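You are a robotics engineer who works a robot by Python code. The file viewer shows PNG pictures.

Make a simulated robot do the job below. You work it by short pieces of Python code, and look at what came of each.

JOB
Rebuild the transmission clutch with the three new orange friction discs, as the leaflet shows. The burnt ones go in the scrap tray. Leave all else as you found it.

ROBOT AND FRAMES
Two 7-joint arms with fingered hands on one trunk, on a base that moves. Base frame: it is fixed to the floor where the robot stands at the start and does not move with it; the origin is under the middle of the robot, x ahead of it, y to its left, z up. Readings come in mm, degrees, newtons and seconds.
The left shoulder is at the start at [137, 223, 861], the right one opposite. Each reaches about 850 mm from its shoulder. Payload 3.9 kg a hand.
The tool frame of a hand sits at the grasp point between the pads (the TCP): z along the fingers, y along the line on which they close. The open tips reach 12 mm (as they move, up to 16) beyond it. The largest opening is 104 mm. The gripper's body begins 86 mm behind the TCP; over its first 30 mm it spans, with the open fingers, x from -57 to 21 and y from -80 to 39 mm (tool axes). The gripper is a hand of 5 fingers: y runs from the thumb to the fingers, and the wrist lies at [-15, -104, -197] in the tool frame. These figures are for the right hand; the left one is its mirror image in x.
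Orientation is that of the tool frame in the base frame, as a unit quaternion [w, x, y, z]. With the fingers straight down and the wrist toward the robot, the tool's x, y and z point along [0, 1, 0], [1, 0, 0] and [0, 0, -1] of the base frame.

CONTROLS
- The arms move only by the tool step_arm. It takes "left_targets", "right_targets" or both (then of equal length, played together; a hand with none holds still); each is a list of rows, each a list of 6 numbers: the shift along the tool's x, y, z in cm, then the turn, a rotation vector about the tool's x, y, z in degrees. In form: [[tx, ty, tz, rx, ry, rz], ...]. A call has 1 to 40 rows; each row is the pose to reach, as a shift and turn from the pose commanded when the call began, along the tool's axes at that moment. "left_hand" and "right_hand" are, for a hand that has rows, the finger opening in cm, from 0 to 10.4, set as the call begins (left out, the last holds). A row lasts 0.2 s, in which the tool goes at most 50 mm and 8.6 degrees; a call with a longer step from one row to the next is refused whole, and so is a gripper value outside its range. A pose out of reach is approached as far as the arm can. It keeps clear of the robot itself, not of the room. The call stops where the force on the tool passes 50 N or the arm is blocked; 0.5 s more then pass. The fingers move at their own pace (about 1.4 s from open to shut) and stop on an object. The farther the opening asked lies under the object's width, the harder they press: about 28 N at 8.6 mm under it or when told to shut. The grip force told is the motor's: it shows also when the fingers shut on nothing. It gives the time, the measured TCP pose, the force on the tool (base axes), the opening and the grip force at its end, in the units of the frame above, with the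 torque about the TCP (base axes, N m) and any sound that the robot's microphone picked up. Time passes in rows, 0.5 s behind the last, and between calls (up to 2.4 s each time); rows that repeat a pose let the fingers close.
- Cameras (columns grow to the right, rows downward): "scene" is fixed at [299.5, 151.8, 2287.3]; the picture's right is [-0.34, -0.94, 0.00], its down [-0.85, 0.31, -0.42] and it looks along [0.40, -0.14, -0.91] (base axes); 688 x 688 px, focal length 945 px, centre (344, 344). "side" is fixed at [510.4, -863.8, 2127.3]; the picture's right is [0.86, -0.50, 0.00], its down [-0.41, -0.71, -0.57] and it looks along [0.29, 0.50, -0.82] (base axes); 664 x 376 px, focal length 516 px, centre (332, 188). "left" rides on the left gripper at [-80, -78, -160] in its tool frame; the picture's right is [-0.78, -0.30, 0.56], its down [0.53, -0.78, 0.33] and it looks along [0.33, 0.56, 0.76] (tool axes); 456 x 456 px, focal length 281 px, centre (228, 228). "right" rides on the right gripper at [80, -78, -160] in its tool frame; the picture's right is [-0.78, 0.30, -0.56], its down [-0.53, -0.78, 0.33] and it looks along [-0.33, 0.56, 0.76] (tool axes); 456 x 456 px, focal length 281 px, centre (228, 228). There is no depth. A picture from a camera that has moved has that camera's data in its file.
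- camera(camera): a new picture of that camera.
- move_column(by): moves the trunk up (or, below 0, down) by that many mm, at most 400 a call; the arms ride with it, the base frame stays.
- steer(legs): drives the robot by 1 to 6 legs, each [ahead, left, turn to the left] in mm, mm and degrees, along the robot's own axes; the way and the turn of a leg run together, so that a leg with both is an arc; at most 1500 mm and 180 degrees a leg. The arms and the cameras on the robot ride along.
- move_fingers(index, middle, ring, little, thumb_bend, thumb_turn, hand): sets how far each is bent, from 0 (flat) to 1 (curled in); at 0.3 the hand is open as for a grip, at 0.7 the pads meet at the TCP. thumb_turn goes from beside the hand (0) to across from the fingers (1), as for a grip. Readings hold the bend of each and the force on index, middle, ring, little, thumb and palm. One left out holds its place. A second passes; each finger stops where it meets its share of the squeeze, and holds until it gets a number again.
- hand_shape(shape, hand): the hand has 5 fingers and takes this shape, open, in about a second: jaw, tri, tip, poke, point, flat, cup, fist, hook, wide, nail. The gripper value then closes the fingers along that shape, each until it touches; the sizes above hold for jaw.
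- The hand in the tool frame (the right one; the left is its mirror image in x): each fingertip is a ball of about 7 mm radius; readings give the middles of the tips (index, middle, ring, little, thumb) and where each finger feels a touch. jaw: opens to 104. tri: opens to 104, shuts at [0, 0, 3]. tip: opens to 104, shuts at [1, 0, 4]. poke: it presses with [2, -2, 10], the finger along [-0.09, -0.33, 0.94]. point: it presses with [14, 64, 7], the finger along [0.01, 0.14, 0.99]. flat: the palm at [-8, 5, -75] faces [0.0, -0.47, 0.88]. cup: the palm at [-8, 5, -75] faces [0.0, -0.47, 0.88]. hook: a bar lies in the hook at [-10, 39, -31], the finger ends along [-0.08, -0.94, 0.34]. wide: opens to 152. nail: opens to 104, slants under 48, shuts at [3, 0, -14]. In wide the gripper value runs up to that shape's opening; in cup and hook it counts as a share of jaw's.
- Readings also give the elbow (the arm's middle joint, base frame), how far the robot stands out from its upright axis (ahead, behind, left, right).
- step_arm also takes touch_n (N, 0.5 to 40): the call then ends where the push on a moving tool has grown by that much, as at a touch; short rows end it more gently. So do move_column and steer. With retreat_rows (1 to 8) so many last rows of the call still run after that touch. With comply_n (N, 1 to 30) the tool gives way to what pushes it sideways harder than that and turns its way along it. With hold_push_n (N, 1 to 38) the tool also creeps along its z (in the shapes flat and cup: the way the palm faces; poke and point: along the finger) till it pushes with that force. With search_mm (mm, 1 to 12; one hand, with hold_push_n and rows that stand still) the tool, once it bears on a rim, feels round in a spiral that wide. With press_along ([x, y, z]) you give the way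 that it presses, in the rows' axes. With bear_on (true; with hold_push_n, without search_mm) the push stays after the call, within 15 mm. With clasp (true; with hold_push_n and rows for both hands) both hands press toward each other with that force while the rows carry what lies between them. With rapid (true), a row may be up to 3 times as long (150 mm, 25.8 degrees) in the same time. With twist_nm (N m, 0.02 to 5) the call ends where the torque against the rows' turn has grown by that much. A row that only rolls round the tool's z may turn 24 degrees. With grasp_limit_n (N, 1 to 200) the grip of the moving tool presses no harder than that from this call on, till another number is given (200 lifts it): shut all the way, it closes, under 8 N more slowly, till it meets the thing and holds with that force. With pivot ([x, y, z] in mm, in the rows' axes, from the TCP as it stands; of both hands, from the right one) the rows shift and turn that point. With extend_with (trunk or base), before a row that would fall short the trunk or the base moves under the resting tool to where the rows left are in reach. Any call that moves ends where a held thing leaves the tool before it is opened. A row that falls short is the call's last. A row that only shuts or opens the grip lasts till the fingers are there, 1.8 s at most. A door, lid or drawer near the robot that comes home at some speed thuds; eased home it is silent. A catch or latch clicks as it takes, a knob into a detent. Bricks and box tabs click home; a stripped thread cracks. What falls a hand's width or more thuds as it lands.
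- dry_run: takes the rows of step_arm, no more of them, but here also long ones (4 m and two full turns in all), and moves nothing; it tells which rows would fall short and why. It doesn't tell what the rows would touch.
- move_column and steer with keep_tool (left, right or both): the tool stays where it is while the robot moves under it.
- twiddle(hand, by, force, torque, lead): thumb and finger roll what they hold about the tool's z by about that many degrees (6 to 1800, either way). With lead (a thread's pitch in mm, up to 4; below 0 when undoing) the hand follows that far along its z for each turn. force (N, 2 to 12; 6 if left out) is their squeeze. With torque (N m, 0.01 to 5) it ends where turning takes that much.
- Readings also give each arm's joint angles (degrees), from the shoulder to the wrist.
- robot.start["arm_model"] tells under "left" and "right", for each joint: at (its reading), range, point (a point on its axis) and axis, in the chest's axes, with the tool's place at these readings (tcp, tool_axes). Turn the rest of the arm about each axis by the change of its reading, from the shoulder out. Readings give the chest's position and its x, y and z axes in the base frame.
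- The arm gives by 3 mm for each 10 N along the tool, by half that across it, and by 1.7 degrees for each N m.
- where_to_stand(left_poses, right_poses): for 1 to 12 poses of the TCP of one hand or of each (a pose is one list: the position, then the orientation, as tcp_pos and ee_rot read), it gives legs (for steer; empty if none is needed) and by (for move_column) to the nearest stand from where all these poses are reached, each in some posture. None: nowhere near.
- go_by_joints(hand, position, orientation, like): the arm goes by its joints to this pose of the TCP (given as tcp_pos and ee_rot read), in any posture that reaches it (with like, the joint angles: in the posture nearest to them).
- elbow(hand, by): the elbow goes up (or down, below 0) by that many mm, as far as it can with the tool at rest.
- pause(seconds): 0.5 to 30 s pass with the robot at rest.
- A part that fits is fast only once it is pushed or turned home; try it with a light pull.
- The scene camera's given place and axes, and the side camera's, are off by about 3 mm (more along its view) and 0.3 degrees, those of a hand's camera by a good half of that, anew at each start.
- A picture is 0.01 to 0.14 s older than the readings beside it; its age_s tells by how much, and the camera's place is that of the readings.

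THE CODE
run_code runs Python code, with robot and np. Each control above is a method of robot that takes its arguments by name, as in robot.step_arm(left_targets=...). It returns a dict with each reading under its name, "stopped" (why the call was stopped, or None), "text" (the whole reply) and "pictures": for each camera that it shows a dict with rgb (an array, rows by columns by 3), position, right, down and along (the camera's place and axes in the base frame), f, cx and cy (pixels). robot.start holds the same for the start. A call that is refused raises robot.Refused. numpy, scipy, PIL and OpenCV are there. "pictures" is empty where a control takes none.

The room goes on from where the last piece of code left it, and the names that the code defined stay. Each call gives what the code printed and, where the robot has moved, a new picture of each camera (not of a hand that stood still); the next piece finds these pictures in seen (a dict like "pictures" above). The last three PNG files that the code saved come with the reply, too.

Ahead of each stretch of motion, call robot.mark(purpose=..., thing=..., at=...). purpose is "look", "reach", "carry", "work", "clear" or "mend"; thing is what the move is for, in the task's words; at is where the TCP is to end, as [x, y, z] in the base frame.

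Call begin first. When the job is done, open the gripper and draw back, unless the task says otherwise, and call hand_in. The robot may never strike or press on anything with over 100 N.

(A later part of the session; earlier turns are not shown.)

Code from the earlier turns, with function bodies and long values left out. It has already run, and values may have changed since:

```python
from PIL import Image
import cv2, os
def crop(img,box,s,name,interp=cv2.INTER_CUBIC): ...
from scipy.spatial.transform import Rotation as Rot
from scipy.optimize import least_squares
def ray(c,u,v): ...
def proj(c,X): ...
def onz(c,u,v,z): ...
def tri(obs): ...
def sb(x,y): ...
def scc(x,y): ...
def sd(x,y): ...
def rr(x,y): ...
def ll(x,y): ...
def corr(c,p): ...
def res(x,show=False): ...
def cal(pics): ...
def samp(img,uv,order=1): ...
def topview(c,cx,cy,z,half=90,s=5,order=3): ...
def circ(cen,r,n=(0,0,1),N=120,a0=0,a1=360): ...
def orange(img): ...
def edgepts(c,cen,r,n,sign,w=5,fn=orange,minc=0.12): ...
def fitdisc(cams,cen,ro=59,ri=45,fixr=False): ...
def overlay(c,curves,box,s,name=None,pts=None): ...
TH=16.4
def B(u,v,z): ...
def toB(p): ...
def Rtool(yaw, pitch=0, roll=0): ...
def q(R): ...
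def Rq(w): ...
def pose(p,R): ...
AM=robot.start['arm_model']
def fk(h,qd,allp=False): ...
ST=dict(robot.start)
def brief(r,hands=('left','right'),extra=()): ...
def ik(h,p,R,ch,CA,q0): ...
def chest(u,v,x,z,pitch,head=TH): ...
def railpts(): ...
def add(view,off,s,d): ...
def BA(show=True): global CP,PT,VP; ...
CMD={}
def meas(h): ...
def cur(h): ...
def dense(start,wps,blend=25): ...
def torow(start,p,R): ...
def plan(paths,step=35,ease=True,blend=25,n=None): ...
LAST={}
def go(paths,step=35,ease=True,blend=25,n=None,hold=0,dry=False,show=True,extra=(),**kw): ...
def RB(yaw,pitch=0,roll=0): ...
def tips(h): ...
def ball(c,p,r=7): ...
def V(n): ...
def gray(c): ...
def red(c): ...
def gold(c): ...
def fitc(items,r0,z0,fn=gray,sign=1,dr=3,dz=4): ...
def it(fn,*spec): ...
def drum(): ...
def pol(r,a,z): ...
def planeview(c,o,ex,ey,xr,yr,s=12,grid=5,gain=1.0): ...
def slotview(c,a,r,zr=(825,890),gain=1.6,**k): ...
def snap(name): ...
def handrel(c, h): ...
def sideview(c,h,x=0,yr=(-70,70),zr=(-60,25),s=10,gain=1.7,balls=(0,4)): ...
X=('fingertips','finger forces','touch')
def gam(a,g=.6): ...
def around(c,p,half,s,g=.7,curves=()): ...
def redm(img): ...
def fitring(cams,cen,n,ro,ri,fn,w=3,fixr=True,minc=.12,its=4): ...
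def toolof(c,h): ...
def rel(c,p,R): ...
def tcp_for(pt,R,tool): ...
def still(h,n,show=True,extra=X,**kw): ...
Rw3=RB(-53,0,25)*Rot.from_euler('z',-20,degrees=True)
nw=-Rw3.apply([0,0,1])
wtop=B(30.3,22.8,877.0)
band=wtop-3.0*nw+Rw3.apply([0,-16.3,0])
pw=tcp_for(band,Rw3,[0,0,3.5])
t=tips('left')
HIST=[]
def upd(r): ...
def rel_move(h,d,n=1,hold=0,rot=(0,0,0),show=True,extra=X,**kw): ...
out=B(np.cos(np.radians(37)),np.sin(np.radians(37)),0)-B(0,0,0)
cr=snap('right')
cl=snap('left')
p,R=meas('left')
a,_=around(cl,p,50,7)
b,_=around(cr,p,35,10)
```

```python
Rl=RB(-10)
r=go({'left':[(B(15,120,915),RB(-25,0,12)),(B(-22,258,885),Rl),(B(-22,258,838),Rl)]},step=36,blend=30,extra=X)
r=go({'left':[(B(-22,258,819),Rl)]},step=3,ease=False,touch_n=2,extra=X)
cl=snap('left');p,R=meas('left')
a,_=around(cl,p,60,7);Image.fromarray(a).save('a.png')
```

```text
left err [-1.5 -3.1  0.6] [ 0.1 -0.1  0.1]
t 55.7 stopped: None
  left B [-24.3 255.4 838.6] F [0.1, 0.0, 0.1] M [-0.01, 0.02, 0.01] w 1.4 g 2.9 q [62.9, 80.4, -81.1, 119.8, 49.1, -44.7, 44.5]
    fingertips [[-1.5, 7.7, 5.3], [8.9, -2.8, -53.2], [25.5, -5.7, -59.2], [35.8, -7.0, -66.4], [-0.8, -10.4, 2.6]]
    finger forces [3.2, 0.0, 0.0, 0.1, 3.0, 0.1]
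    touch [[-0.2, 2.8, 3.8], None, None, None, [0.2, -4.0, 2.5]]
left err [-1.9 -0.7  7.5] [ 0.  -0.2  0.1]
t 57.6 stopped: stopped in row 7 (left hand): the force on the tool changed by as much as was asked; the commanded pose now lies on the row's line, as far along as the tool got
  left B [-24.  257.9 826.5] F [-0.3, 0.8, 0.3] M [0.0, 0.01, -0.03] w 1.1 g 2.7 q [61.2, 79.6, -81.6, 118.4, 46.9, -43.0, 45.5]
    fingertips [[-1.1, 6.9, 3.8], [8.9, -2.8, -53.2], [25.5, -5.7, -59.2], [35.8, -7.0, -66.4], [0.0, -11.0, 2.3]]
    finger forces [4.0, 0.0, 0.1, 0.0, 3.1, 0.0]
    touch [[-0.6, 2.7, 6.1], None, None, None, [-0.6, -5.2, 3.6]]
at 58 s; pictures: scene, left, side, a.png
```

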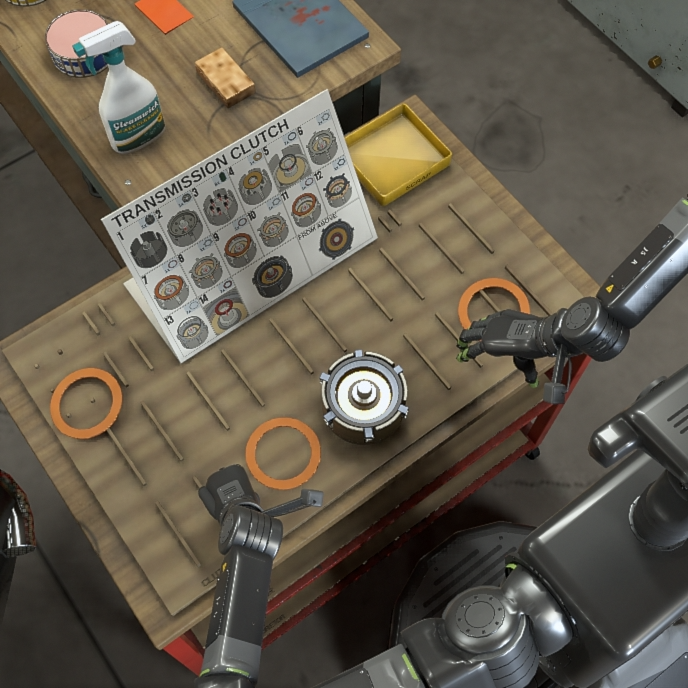

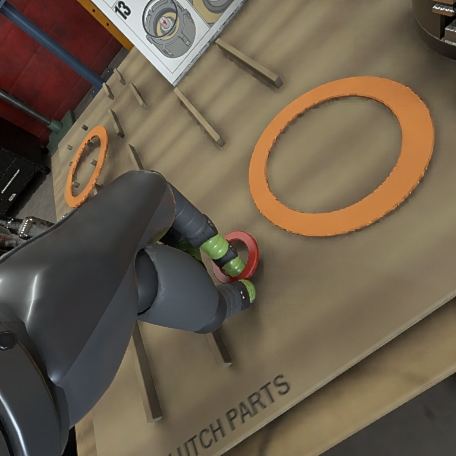

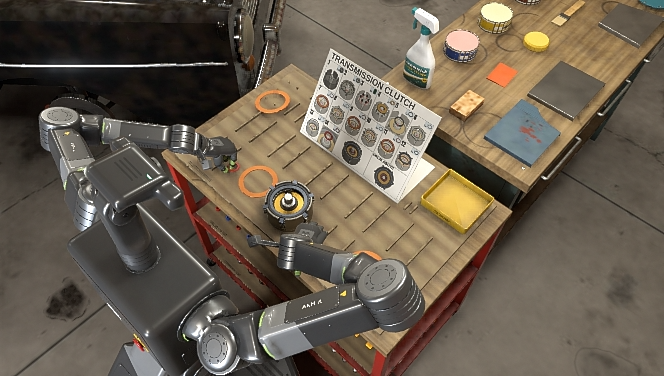

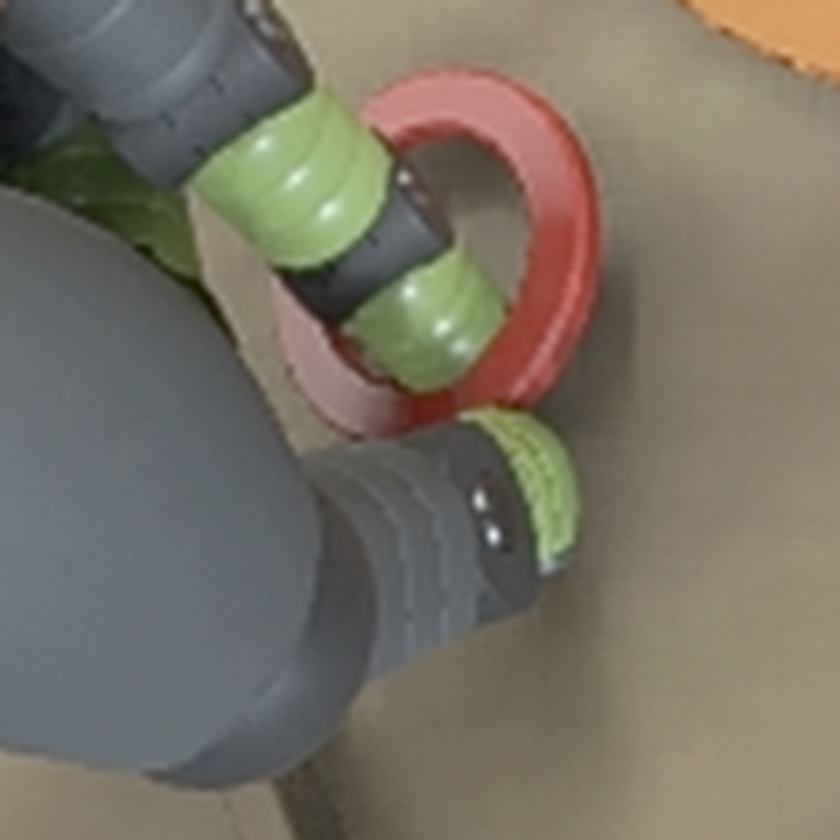

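```python
robot.mark(purpose='clear',thing='red washer',at=list(B(-22,258,860)))
r=still('left',2,left_hand=1.2,show=False)
r=upd(robot.hand_shape(shape='tri',hand='right'));brief(r,['right'],('fingertips',))
pl,_=meas('left');CMD['left']=(pl,Rl)
OBSL=(B(-20,175,910),RB(-60))
paths={'left':[(pl+[0,0,35],Rl),OBSL],'right':[(B(-40,-50,935),RB(30)),(B(0,0,925),RB(30))]}
go(paths,dry=True)
robot.mark(purpose='reach',thing='snap ring',at=list(B(0,0,925)))
r=go({'left':[(pl+[0,0,30],Rl)]},step=12,show=False)
paths['left']=[OBSL]
r=go(paths,right_hand=7.8,extra=('fingertips','elbow'))
cl=snap('left');cr=snap('right')
Image.fromarray(sideview(cl,'right',yr=(-75,75),zr=(-45,25),balls=(0,1,4))).save('a.png')
```

```text
t 59.9 stopped: None
  right B [-109.3 -175.2  934.6] F [-0.4, 0.1, 0.6] M [0.02, 0.0, 0.02] w 101.8 g 0.0 q [-50.9, 142.2, 44.9, 143.6, 45.3, -48.4, 94.2]
    fingertips [[8.5, 58.0, 2.9], [-7.8, 58.8, 4.4], [-24.4, -7.2, -52.3], [-36.8, -9.5, -57.3], [0.3, -58.7, 2.3]]
right hand would fall short: row 5, 6, 7, 8, 9, 10, 11, 12 (row 5: joint 1, 2 at its end (1 is at the shoulder); short by 21.0 mm and 0.0 degrees; another posture of the arm reaches the last pose; with extend_with the robot looks for a place from which the rows are in reach)
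left fingertips at the last pose, as now bent (base frame): [[764.0, 73.0, 903.0], [760.0, 90.0, 960.0], [769.0, 104.0, 967.0], [775.0, 113.0, 973.0], [744.0, 92.0, 904.0]]
right fingertips at the last pose, as now bent (base frame): [[858.0, -35.0, 922.0], [871.0, -46.0, 921.0], [836.0, -104.0, 978.0], [844.0, -114.0, 982.0], [783.0, -125.0, 924.0]]
left err [-15.4  48.9 -35.9] [-0.   0.1 31.3]
right err [ -40.2 -138.6    9.6] [-0.2  0.3 -0.3]
t 63.2 stopped: None
  left B [-21.  226.2 874.1] F [-0.5, -0.6, 0.3] M [0.02, 0.0, -0.01] w 11.5 g 0.2 q [68.0, 79.6, -78.1, 118.6, 71.1, -44.6, 14.5]
    fingertips [[-1.4, 13.0, 4.4], [8.5, -3.5, -46.9], [24.6, -6.7, -55.4], [37.0, -8.3, -62.1], [-0.5, -13.8, 2.7]]
    elbow [358.5, 262.1, 1120.7]
  right B [ -77.7 -121.6  934.6] F [-0.4, 0.3, 0.1] M [0.01, -0.04, -0.03] w 79.1 g 0.0 q [-65.6, 146.4, 63.4, 134.3, 53.0, -58.3, 85.6]
    fingertips [[8.8, 45.9, 2.7], [-9.5, 45.7, 5.1], [-24.4, -7.2, -54.8], [-36.3, -7.7, -61.4], [-0.2, -46.6, 2.5]]
    elbow [813.0, -572.2, 1244.3]
at 63 s; pictures: scene, right, left, side, a.png
```

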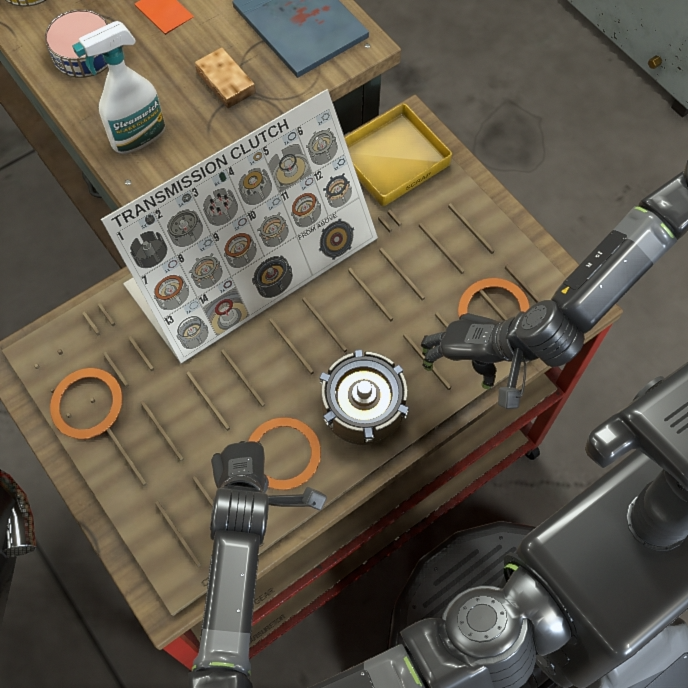

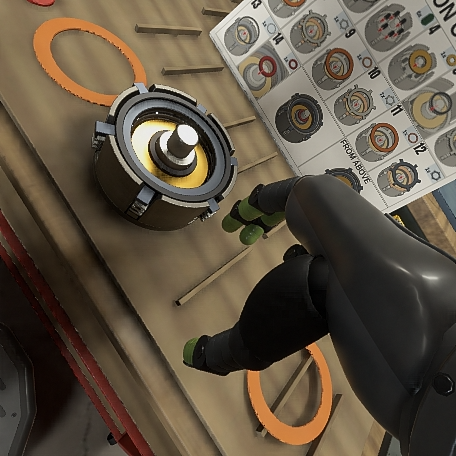

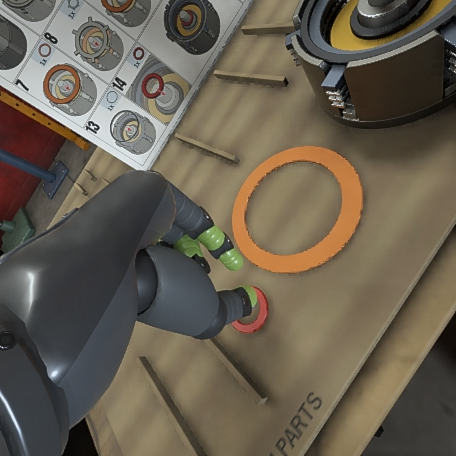

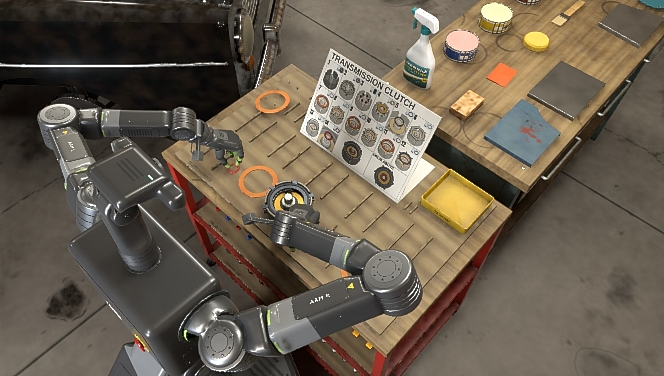

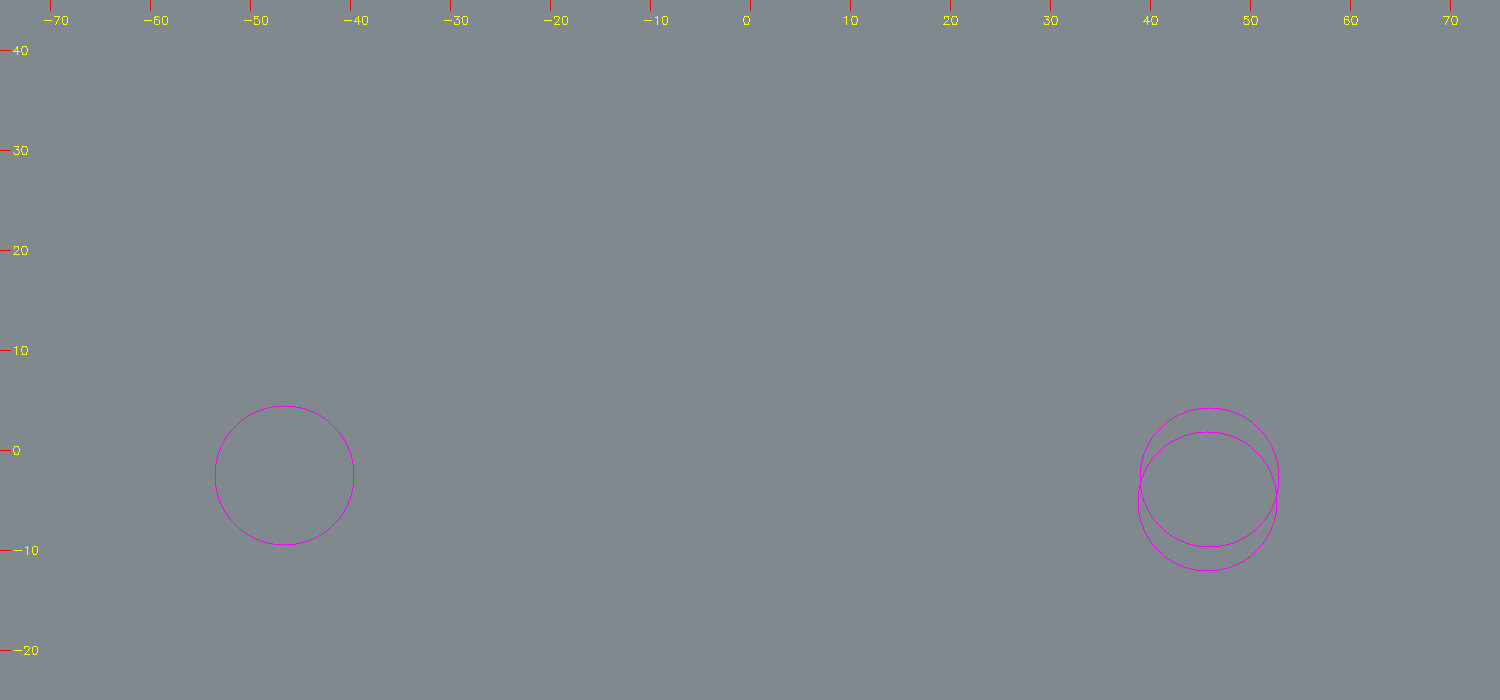

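```python
CMD.clear()
def chestnow(): return np.array(ST['chest position']),np.array(ST['chest axes']).T
def FK(h,qd=None):
    ch,CA=chestnow();p,R=fk(h,ST[h+'_joint angles'] if qd is None else qd);return ch+CA@p,Rot.from_matrix(CA@R)
ch,CA=chestnow()
q0=np.array(ST['right_joint angles'])
for tgt,R in((B(0,0,960),RB(30)),(B(-30,-100,990),RB(30)),(B(-60,-300,1000),RB(15))):
    q1,e,m=ik('right',tgt,R,ch,CA,np.array([63,25,-76,101,44,-70,51.]));print(q1.round(),e,m)
    for s in np.linspace(0,1,9):
        qq=q0+(q1-q0)*s;p,Rr=FK('right',qq);pts=[toB(ch+CA@x).round() for x in fk('right',qq,True)]
        print('  ',toB(p).round(),Rr.apply([0,0,1]).round(2),pts[3])
```

```text
[ 93.  15. -89. 106.  57. -74.  65.] 0.036476996043794487 38.22929718878984
   [ -81. -123.  936.] [-0. -0. -1.] [-153. -467. 1248.]
   [   4. -296.  981.] [ 0.15 -0.1  -0.98] [-243. -543. 1289.]
   [  10. -440. 1006.] [ 0.17 -0.08 -0.98] [-335. -599. 1267.]
   [ -10. -505.  976.] [ 0.11  0.07 -0.99] [-392. -627. 1193.]
   [  -5. -473.  922.] [ 0.03  0.29 -0.96] [-389. -625. 1102.]
   [  25. -361.  894.] [-0.1   0.44 -0.89] [-328. -593. 1032.]
   [  42. -212.  910.] [-0.23  0.44 -0.87] [-234. -535. 1015.]
   [ 26. -79. 942.] [-0.23  0.27 -0.93] [-146. -457. 1060.]
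   [ -0.  -0. 960.] [-0. -0. -1.] [ -99. -368. 1151.]
[ 96.  34. -86. 123.  62. -75.  63.] 0.016431877526222657 21.410299813814973
   [ -81. -123.  936.] [-0. -0. -1.] [-153. -467. 1248.]
   [  -9. -280.  979.] [ 0.15 -0.12 -0.98] [-237. -534. 1296.]
   [  -5. -408. 1012.] [ 0.17 -0.13 -0.98] [-326. -586. 1289.]
   [ -25. -472. 1003.] [ 0.13 -0.02 -0.99] [-387. -619. 1233.]
   [ -29. -458.  969.] [ 0.06  0.17 -0.98] [-398. -630. 1155.]
   [ -13. -379.  948.] [-0.04  0.33 -0.94] [-357. -618. 1088.]
   [  -0. -267.  956.] [-0.14  0.36 -0.92] [-278. -584. 1062.]
   [ -11. -162.  978.] [-0.16  0.24 -0.96] [-194. -532. 1091.]
   [ -30. -100.  990.] [-0. -0. -1.] [-136. -467. 1168.]
[ 90.  72. -76. 137.  68. -75.  53.] 0.008084752844071712 7.127820855413603
   [ -81. -123.  936.] [-0. -0. -1.] [-153. -467. 1248.]
   [ -26. -255.  974.] [ 0.16 -0.17 -0.97] [-221. -514. 1306.]
   [ -18. -370. 1015.] [ 0.2  -0.25 -0.95] [-301. -555. 1326.]
   [ -40. -448. 1033.] [ 0.17 -0.24 -0.95] [-371. -589. 1307.]
   [ -63. -478. 1024.] [ 0.12 -0.15 -0.98] [-416. -613. 1260.]
   [ -71. -463. 1003.] [ 0.06 -0.02 -1.  ] [-425. -627. 1204.]
   [ -67. -414.  989.] [ 0.01  0.07 -1.  ] [-400. -630. 1157.]
   [ -60. -353.  990.] [-0.02  0.09 -1.  ] [-351. -623. 1138.]
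   [ -60. -300. 1000.] [-0.  0. -1.] [-297. -607. 1153.]
at 63 s; pictures: none, as the robot has not moved
```

```python
robot.mark(purpose='reach',thing='snap ring',at=list(B(-30,-100,990)))
try:
    r=upd(robot.go_by_joints(hand='right',position=list(B(-30,-100,990)),orientation=q(RB(30)),like=[90,34,-84,123,60,-75,60]))
    brief(r,extra=('elbow',))
except robot.Refused as e: print('refused',e)
```

```text
refused it found no way there; nothing moved
at 63 s; pictures: scene, side
```

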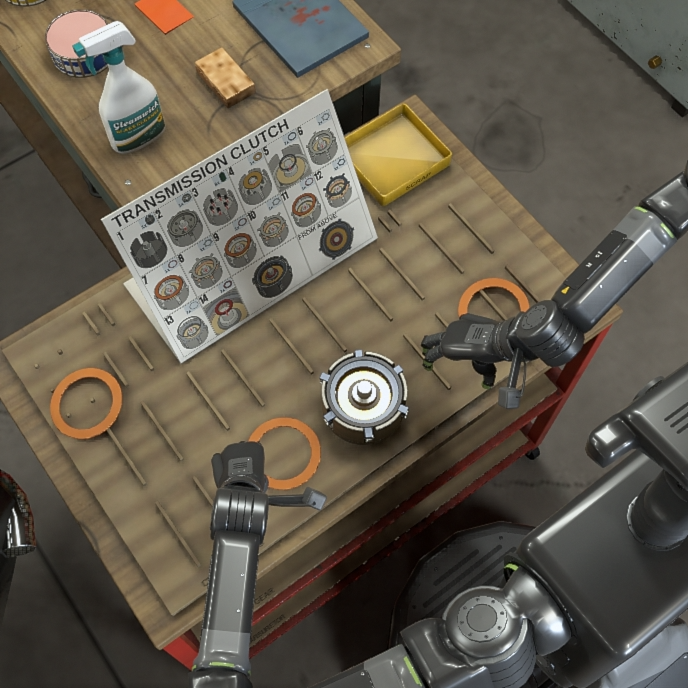

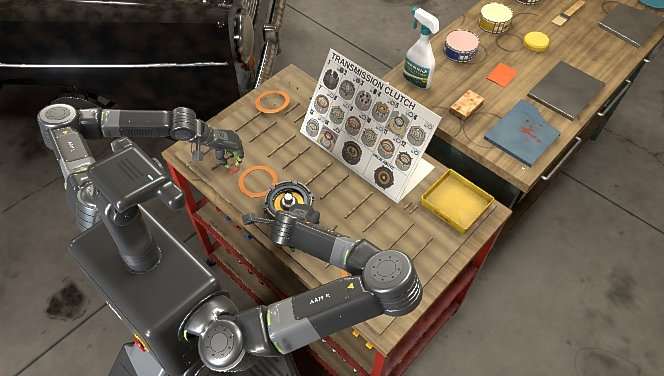

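```python
def ik_near(h,p,R,q0):
    ch,CA=chestnow();lim=np.array(AM[h]['range']);pt=CA.T@(np.array(p)-ch);Rt=CA.T@R.as_matrix()
    def f(x):
        a,b=fk(h,x);return np.r_[(a-pt),np.degrees(Rot.from_matrix(b@Rt.T).as_rotvec())*3,(x-q0)*.02]
    s=least_squares(f,np.clip(q0,lim[:,0]+1,lim[:,1]-1),bounds=(lim[:,0],lim[:,1]));return s.x,np.linalg.norm(s.fun[:6])
cands=[]
for tgt in(B(-20,-260,980),B(-20,-300,980),B(-20,-340,980)):
    q1,e=ik_near('right',tgt,RB(25),np.array([55,65,-55,125,60,-65,55.]))
    ps=np.array([FK('right',q0+(q1-q0)*s)[0] for s in np.linspace(0,1,21)])
    a,b=ps[0],ps[-1];t=np.clip((ps-a)@(b-a)/((b-a)@(b-a)),0,1);dev=np.linalg.norm(ps-(a+t[:,None]*(b-a)),axis=1).max()
    print(toB(tgt),q1.round(),round(e,2),round(dev),ps[:,2].min().round());cands.append((tgt,q1))
for tgt,q1 in cands:
    robot.mark(purpose='reach',thing='snap ring',at=list(tgt))
    try:
        r=upd(robot.go_by_joints(hand='right',position=list(tgt),orientation=q(RB(25)),like=[float(a) for a in q1]))
        brief(r,extra=('elbow',));break
    except robot.Refused as e: print('refused',e)
```

```text
[ -20. -260.  980.] [ 68.  58. -56. 128.  64. -79.  39.] 0.01 226 936.0
[ -20. -300.  980.] [ 66.  66. -53. 127.  68. -74.  33.] 0.01 189 936.0
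[ -20. -340.  980.] [ 63.  72. -50. 125.  73. -70.  26.] 0.01 155 936.0
t 68.0 stopped: None
  left B [-21.1 225.9 874.3] F [0.4, 0.0, 0.3] M [-0.01, 0.0, -0.04] w 11.5 g 0.0 q [67.6, 79.4, -78.5, 118.2, 70.7, -44.1, 14.5]
    elbow [358.4, 261.4, 1125.1]
  right B [ -19.8 -260.5  978.2] F [-0.2, -0.1, -0.1] M [-0.03, 0.01, 0.01] w 79.1 g 0.1 q [65.8, 57.9, -53.5, 128.4, 63.0, -80.1, 39.1]
    elbow [750.8, -697.5, 1080.7]
at 68 s; pictures: scene, right, side
```

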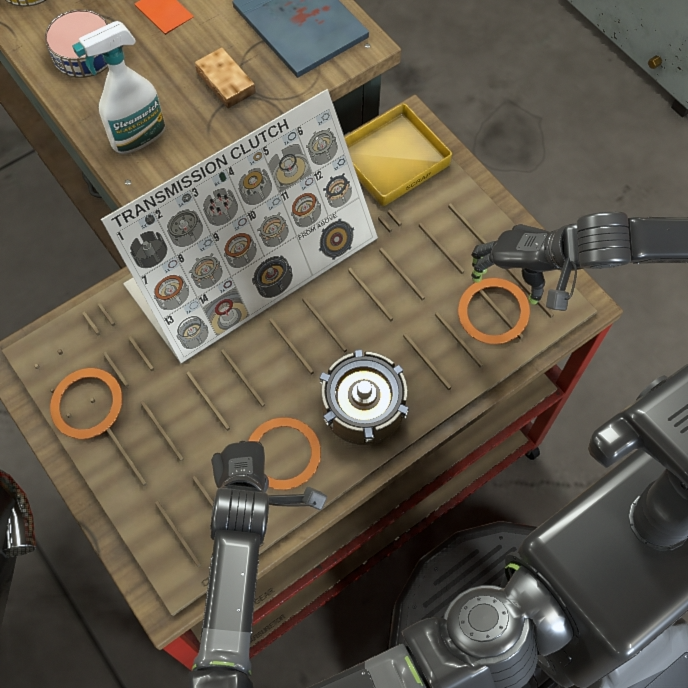

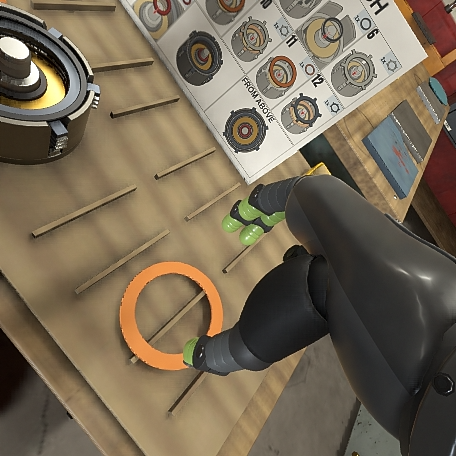

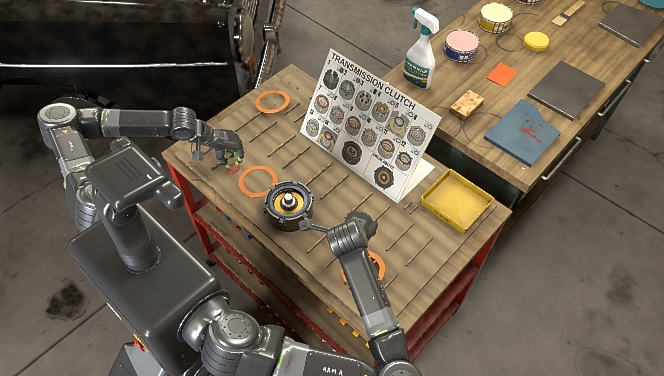

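```python
def fkrec(rec,h):
    p,R=fk(h,rec[h+'_joint angles']);CA=np.array(rec['chest axes']).T
    return np.array(rec['chest position'])+CA@p
def est(h):
    recs=[];last=None
    for rec in HIST:
        if h+'_tcp_pos' in rec and rec[h+'_tcp_pos']!=last: recs.append(rec);last=rec[h+'_tcp_pos']
    qn=np.array(ST[h+'_joint angles'])
    w=np.array([np.exp(-np.sum((np.array(r_[h+'_joint angles'])-qn)**2)/(2*14**2)) for r_ in recs])
    for r_ in recs:
        if h+'_b' not in r_: r_[h+'_b']=np.array(r_[h+'_tcp_pos'])-fkrec(r_,h)
    b=(w[:,None]*np.array([r_[h+'_b'] for r_ in recs])).sum(0)/w.sum()
    return .75*(fkrec(ST,h)+b)+.25*np.array(ST[h+'_tcp_pos']),Rq(ST[h+'_ee_rot'])
def cur(h): return CMD.get(h) or est(h)
class Short(Exception): pass
def go(paths,step=35,ease=True,blend=25,n=None,hold=0,dry=False,show=True,extra=(),check=True,track=.6,**kw):
    rows=plan(paths,step,ease,blend,n)
    args={h+'_targets':rw+[rw[-1]]*hold for h,rw in rows.items()}
    if dry or check:
        t=robot.dry_run(**args)['text']
        if dry: print(t.split('\n')[0]);return 'every row is in reach' in t
        if 'every row is in reach' not in t: raise Short(t)
    r=upd(robot.step_arm(**args,**kw))
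    for h in paths:
        p,R=est(h);tp,tR=np.array(paths[h][-1][0],float),paths[h][-1][1]
        if r['stopped'] is None and not any(k in kw for k in('hold_push_n','comply_n')) and np.linalg.norm(p-tp)<6:
            free=np.linalg.norm(r[h+'_contact_force'])<3
            CMD[h]=(tp+(track*(p-tp) if free else 0),tR)
        else: CMD.pop(h,None)
        if show: print(h,'est B',toB(p).round(1),'err',(p-tp).round(1),np.degrees((R*tR.inv()).as_rotvec()).round(1))
    if show: brief(r,list(paths),extra)
    snd=[l for l in r['text'].split('\n') if 'sound' in l or 'heard' in l]
    if snd: print(snd)
    LAST['r']=r
    return r
for h in('left',):
    print(np.array([np.array(x[h+'_tcp_pos'])-fkrec(x,h) for x in HIST]).round(1))
CMD.clear()
robot.mark(purpose='reach',thing='snap ring',at=list(B(0,0,915)))
r=go({'left':[OBSL],'right':[(B(-8,-60,945),RB(30)),(B(0,0,915),RB(30))]},extra=('fingertips',))
cl=snap('left');cr=snap('right')
Image.fromarray(sideview(cl,'right',yr=(-75,75),zr=(-45,25),balls=(0,1,4))).save('a.png')
```

```text
[[ 1.7  0.  -0.4]
 [ 1.8 -0.4 -0.5]
 [ 1.7 -1.7  0.3]
 [ 1.9  0.4 -0.8]
 [ 0.9  0.9  1. ]
 [ 0.6  1.9  1. ]
 [ 0.7  1.8  1. ]
 [ 2.2  0.2 -1.1]
 [ 2.   0.6 -1.1]
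 [ 1.2 -0.9 -0.8]]
left est B [-21.4 175.7 908.1] err [-1.5  0.3 -1.9] [-0.  -0.3  0.2]
right est B [-7.00e-01  6.00e-01  9.17e+02] err [-0.8  0.4  2. ] [0.  0.  0.4]
t 71.1 stopped: None
  left B [-21.4 175.7 908.1] F [0.7, 0.3, -0.6] M [0.01, 0.02, -0.01] w 11.5 g 0.1 q [71.6, 71.9, -74.1, 112.4, 97.3, -53.9, -25.8]
    fingertips [[-1.4, 13.0, 4.4], [8.5, -3.5, -46.9], [24.6, -6.7, -55.4], [37.0, -8.3, -62.1], [-0.5, -13.8, 2.7]]
  right B [-7.00e-01  6.00e-01  9.17e+02] F [0.0, 0.8, -0.6] M [0.01, 0.02, -0.03] w 79.1 g 0.0 q [68.9, 12.8, -72.0, 106.1, 39.8, -85.4, 53.1]
    fingertips [[8.8, 45.9, 2.7], [-9.5, 45.7, 5.1], [-24.7, -6.8, -54.6], [-36.3, -7.7, -61.4], [-0.2, -46.6, 2.5]]
at 71 s; pictures: scene, right, left, side, a.png
```

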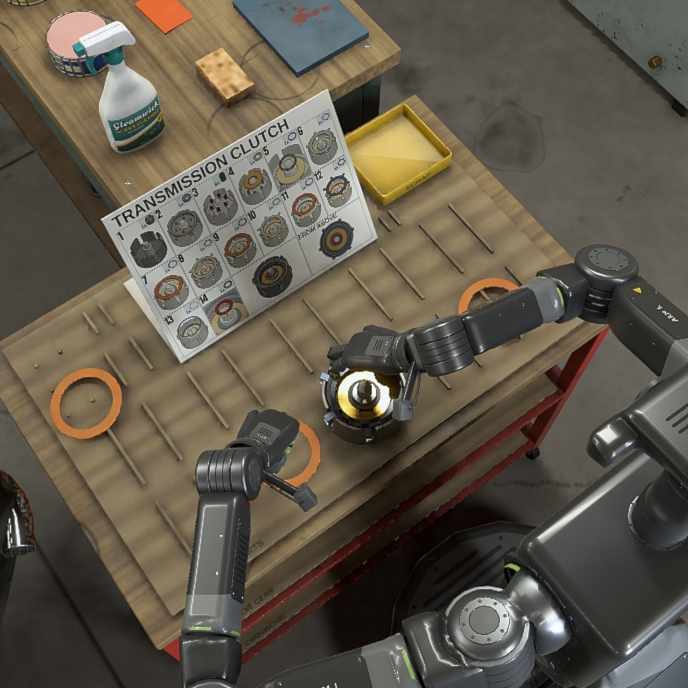

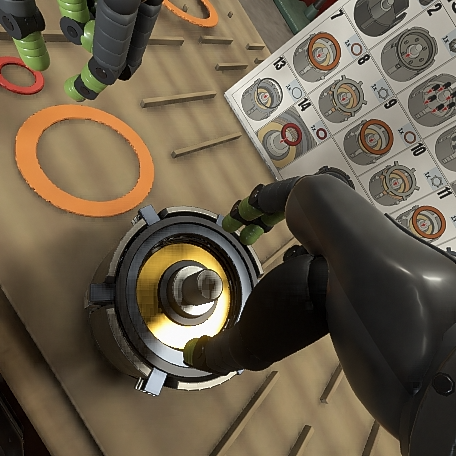

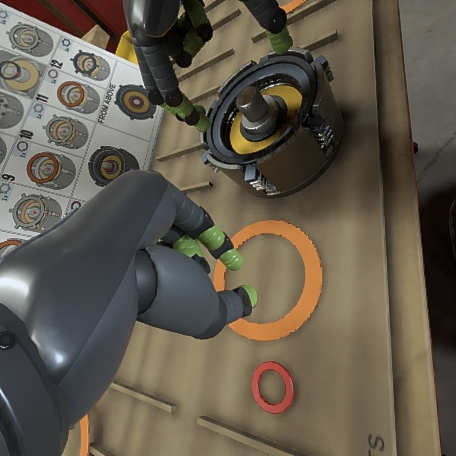

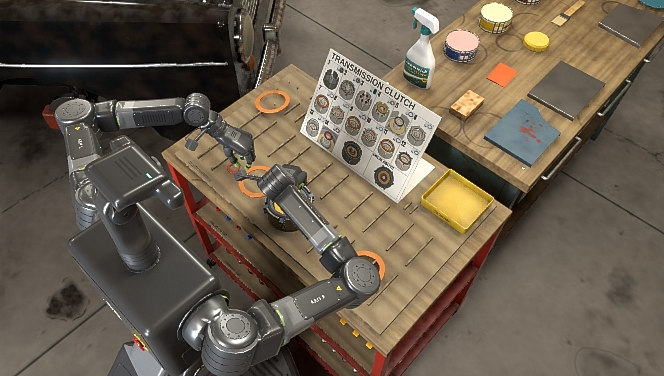

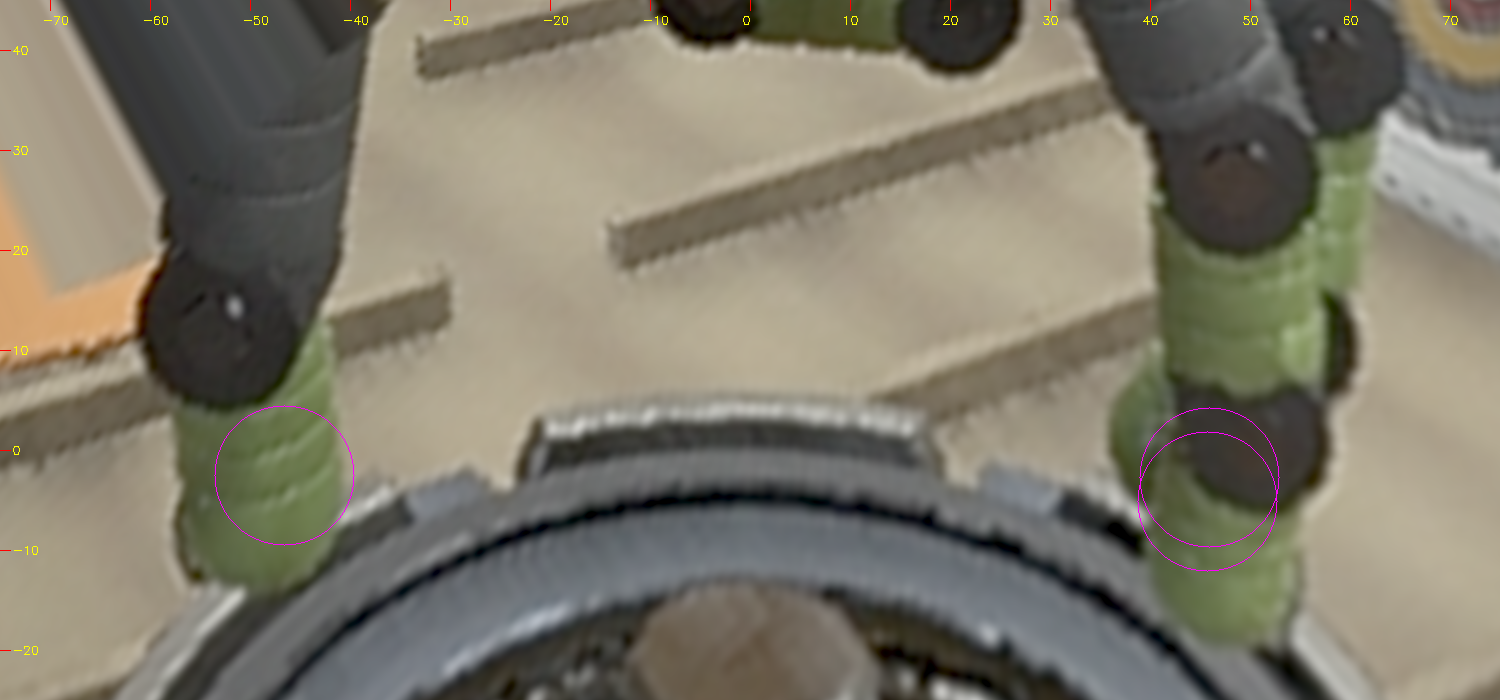

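```python
def topB(c,u,v,z,half=80,s=6,gain=1.5,rings=(),marks=()):
    t=np.radians(TH);eu=np.array([np.cos(t),np.sin(t),0]);ev=np.array([-np.sin(t),np.cos(t),0])
    im=planeview(c,B(u,v,z),-ev,eu,(-half,half),(-half,half),s=s,grid=20,gain=gain)
    for rr_ in rings:
        for a in np.arange(0,360,4): cv2.circle(im,(int(round((half+rr_*np.cos(np.radians(a)))*s)),int(round((half+rr_*np.sin(np.radians(a)))*s))),1,(255,0,0),-1)
    for m in marks:
        b=toB(m);cv2.circle(im,(int((half-(b[1]-v))*s),int((half-(b[0]-u))*s)),7*s,(0,255,255),1)
    return im
t=tips('right')
Image.fromarray(np.hstack([topB(cr,0,0,879.5,80,5,2,(56,61.5),t[[0,1,4]]),topB(cl,0,0,879.5,80,5,2,(56,61.5),t[[0,1,4]])])).save('a.png')
```

```text
at 71 s; pictures: a.png
```

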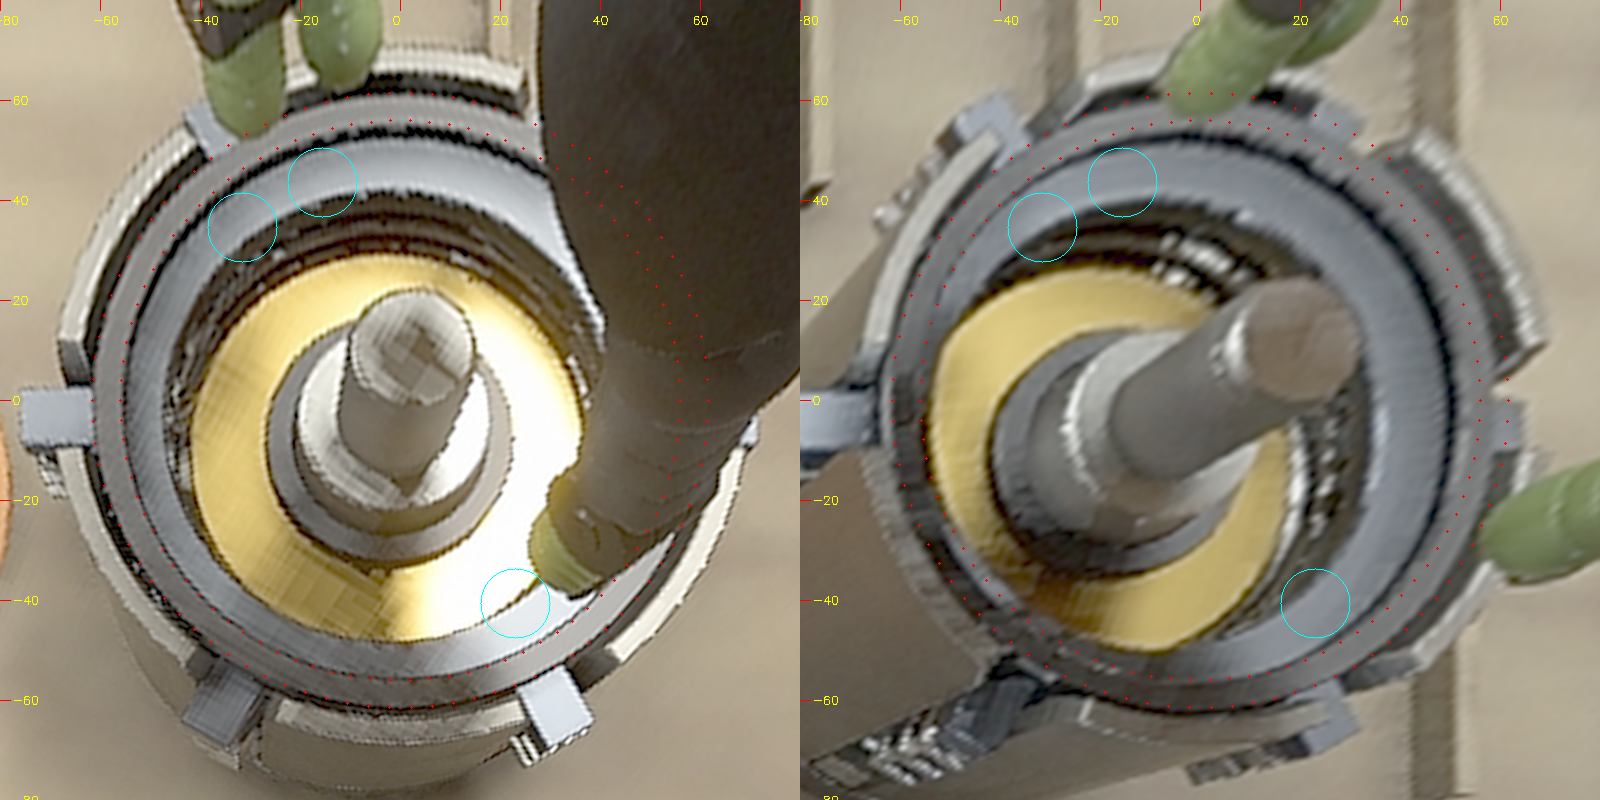

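```python
robot.mark(purpose='reach',thing='snap ring',at=list(B(0,0,887)))
r=go({'right':[(B(0,0,896),RB(30))]},step=8,right_hand=7.4,show=False)
r=go({'right':[(B(0,0,882),RB(30))]},step=2,ease=False,touch_n=2.5,extra=X)
cl=snap('left');cr=snap('right')
Image.fromarray(sideview(cl,'right',yr=(-75,75),zr=(-25,35),balls=(0,1,4))).save('a.png')
```

```text
right est B [-0.000e+00  8.000e-01  8.846e+02] err [-0.3  0.7  2.6] [0.  0.  0.4]
t 75.1 stopped: stopped in row 8 (right hand): the force on the tool changed by as much as was asked; the commanded pose now lies on the row's line, as far along as the tool got
  right B [-2.000e-01  1.600e+00  8.837e+02] F [0.0, -0.6, 0.4] M [-0.02, 0.05, -0.02] w 72.8 g 0.0 q [66.5, 13.5, -74.6, 104.9, 37.0, -81.9, 53.5]
    fingertips [[9.2, 44.0, 3.9], [-8.1, 44.6, 3.6], [-24.7, -6.5, -54.5], [-35.7, -8.1, -61.8], [0.2, -45.0, 3.4]]
    finger forces [0.1, 0.0, 0.1, 0.1, 0.5, 0.1]
    touch [None, None, None, None, [4.5, -50.1, 10.9]]
at 75 s; pictures: scene, right, side, a.png
```

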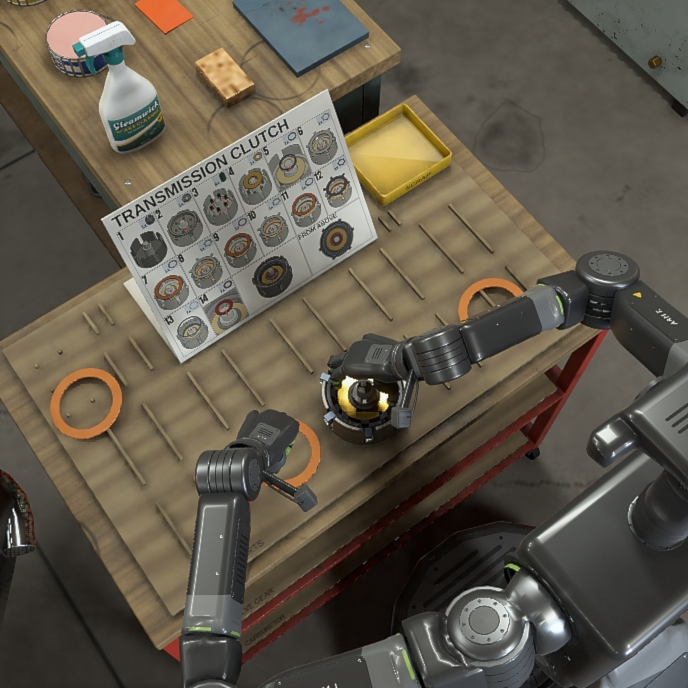

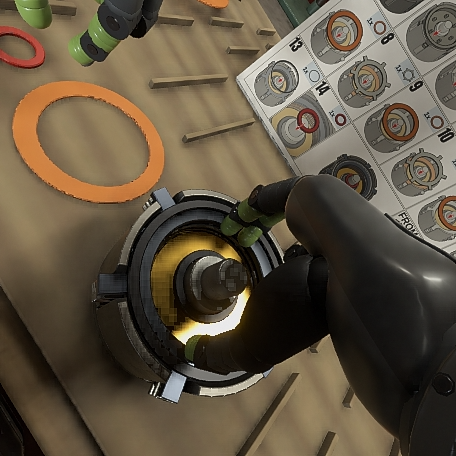

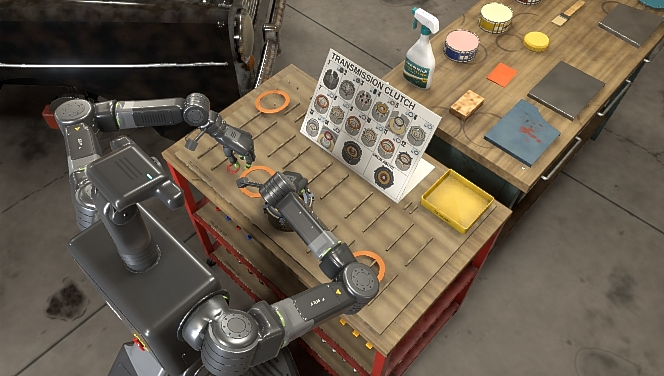

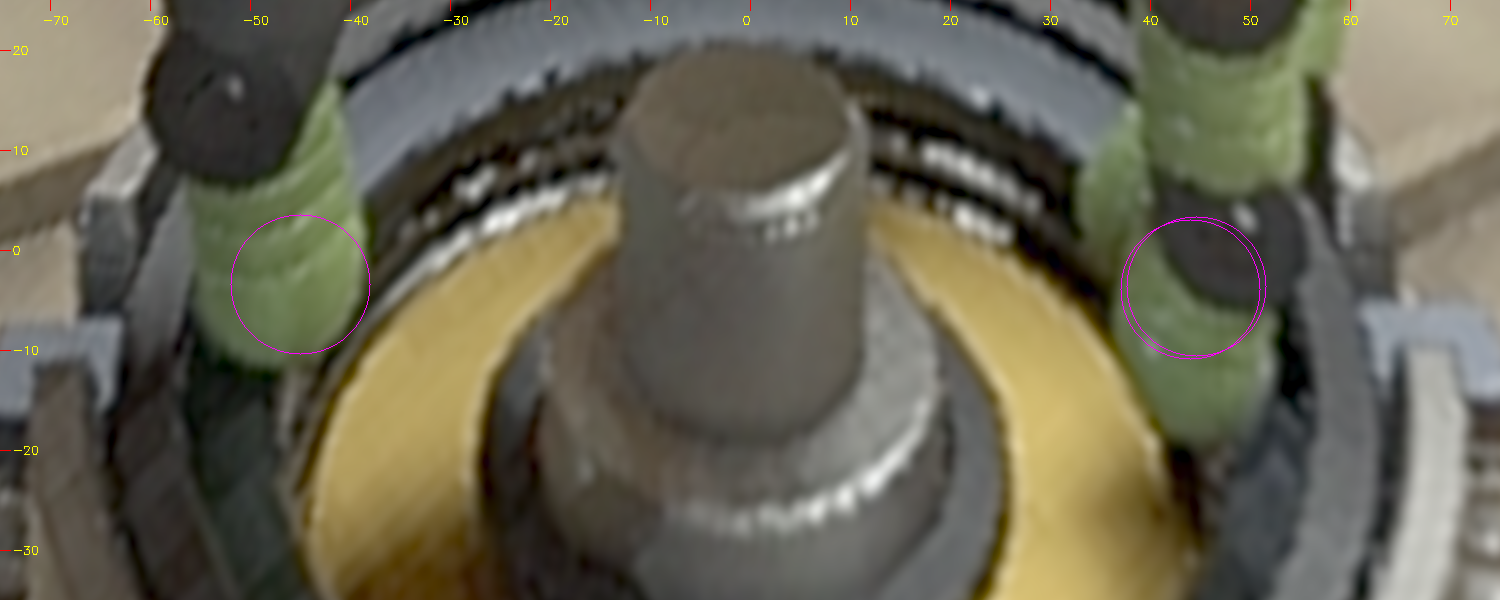

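```python
robot.mark(purpose='work',thing='snap ring',at=list(B(0,0,885)))
r=still('right',4,right_hand=8.6)
cl=snap('left');cr=snap('right')
Image.fromarray(sideview(cl,'right',yr=(-75,75),zr=(-25,35),balls=(0,1,4))).save('a.png')
```

```text
t 76.8 stopped: None
  right B [ -1.4   1.  886. ] F [0.1, 1.0, 2.7] M [0.08, -0.11, 0.0] w 83.4 g 0.0 q [66.6, 13.5, -74.6, 105.1, 36.7, -81.9, 53.6]
    fingertips [[8.5, 49.5, 3.2], [-8.8, 48.5, 3.6], [-24.7, -6.5, -54.5], [-35.7, -8.1, -61.8], [0.2, -48.6, 2.7]]
    finger forces [0.9, 5.8, 0.1, 0.0, 7.3, 0.0]
    touch [[11.3, 55.2, 7.9], [-12.7, 53.9, 6.4], None, None, [3.5, -54.9, 7.0]]
    mean force [-0.6, 0.14, 2.22]
at 77 s; pictures: scene, right, side, a.png
```

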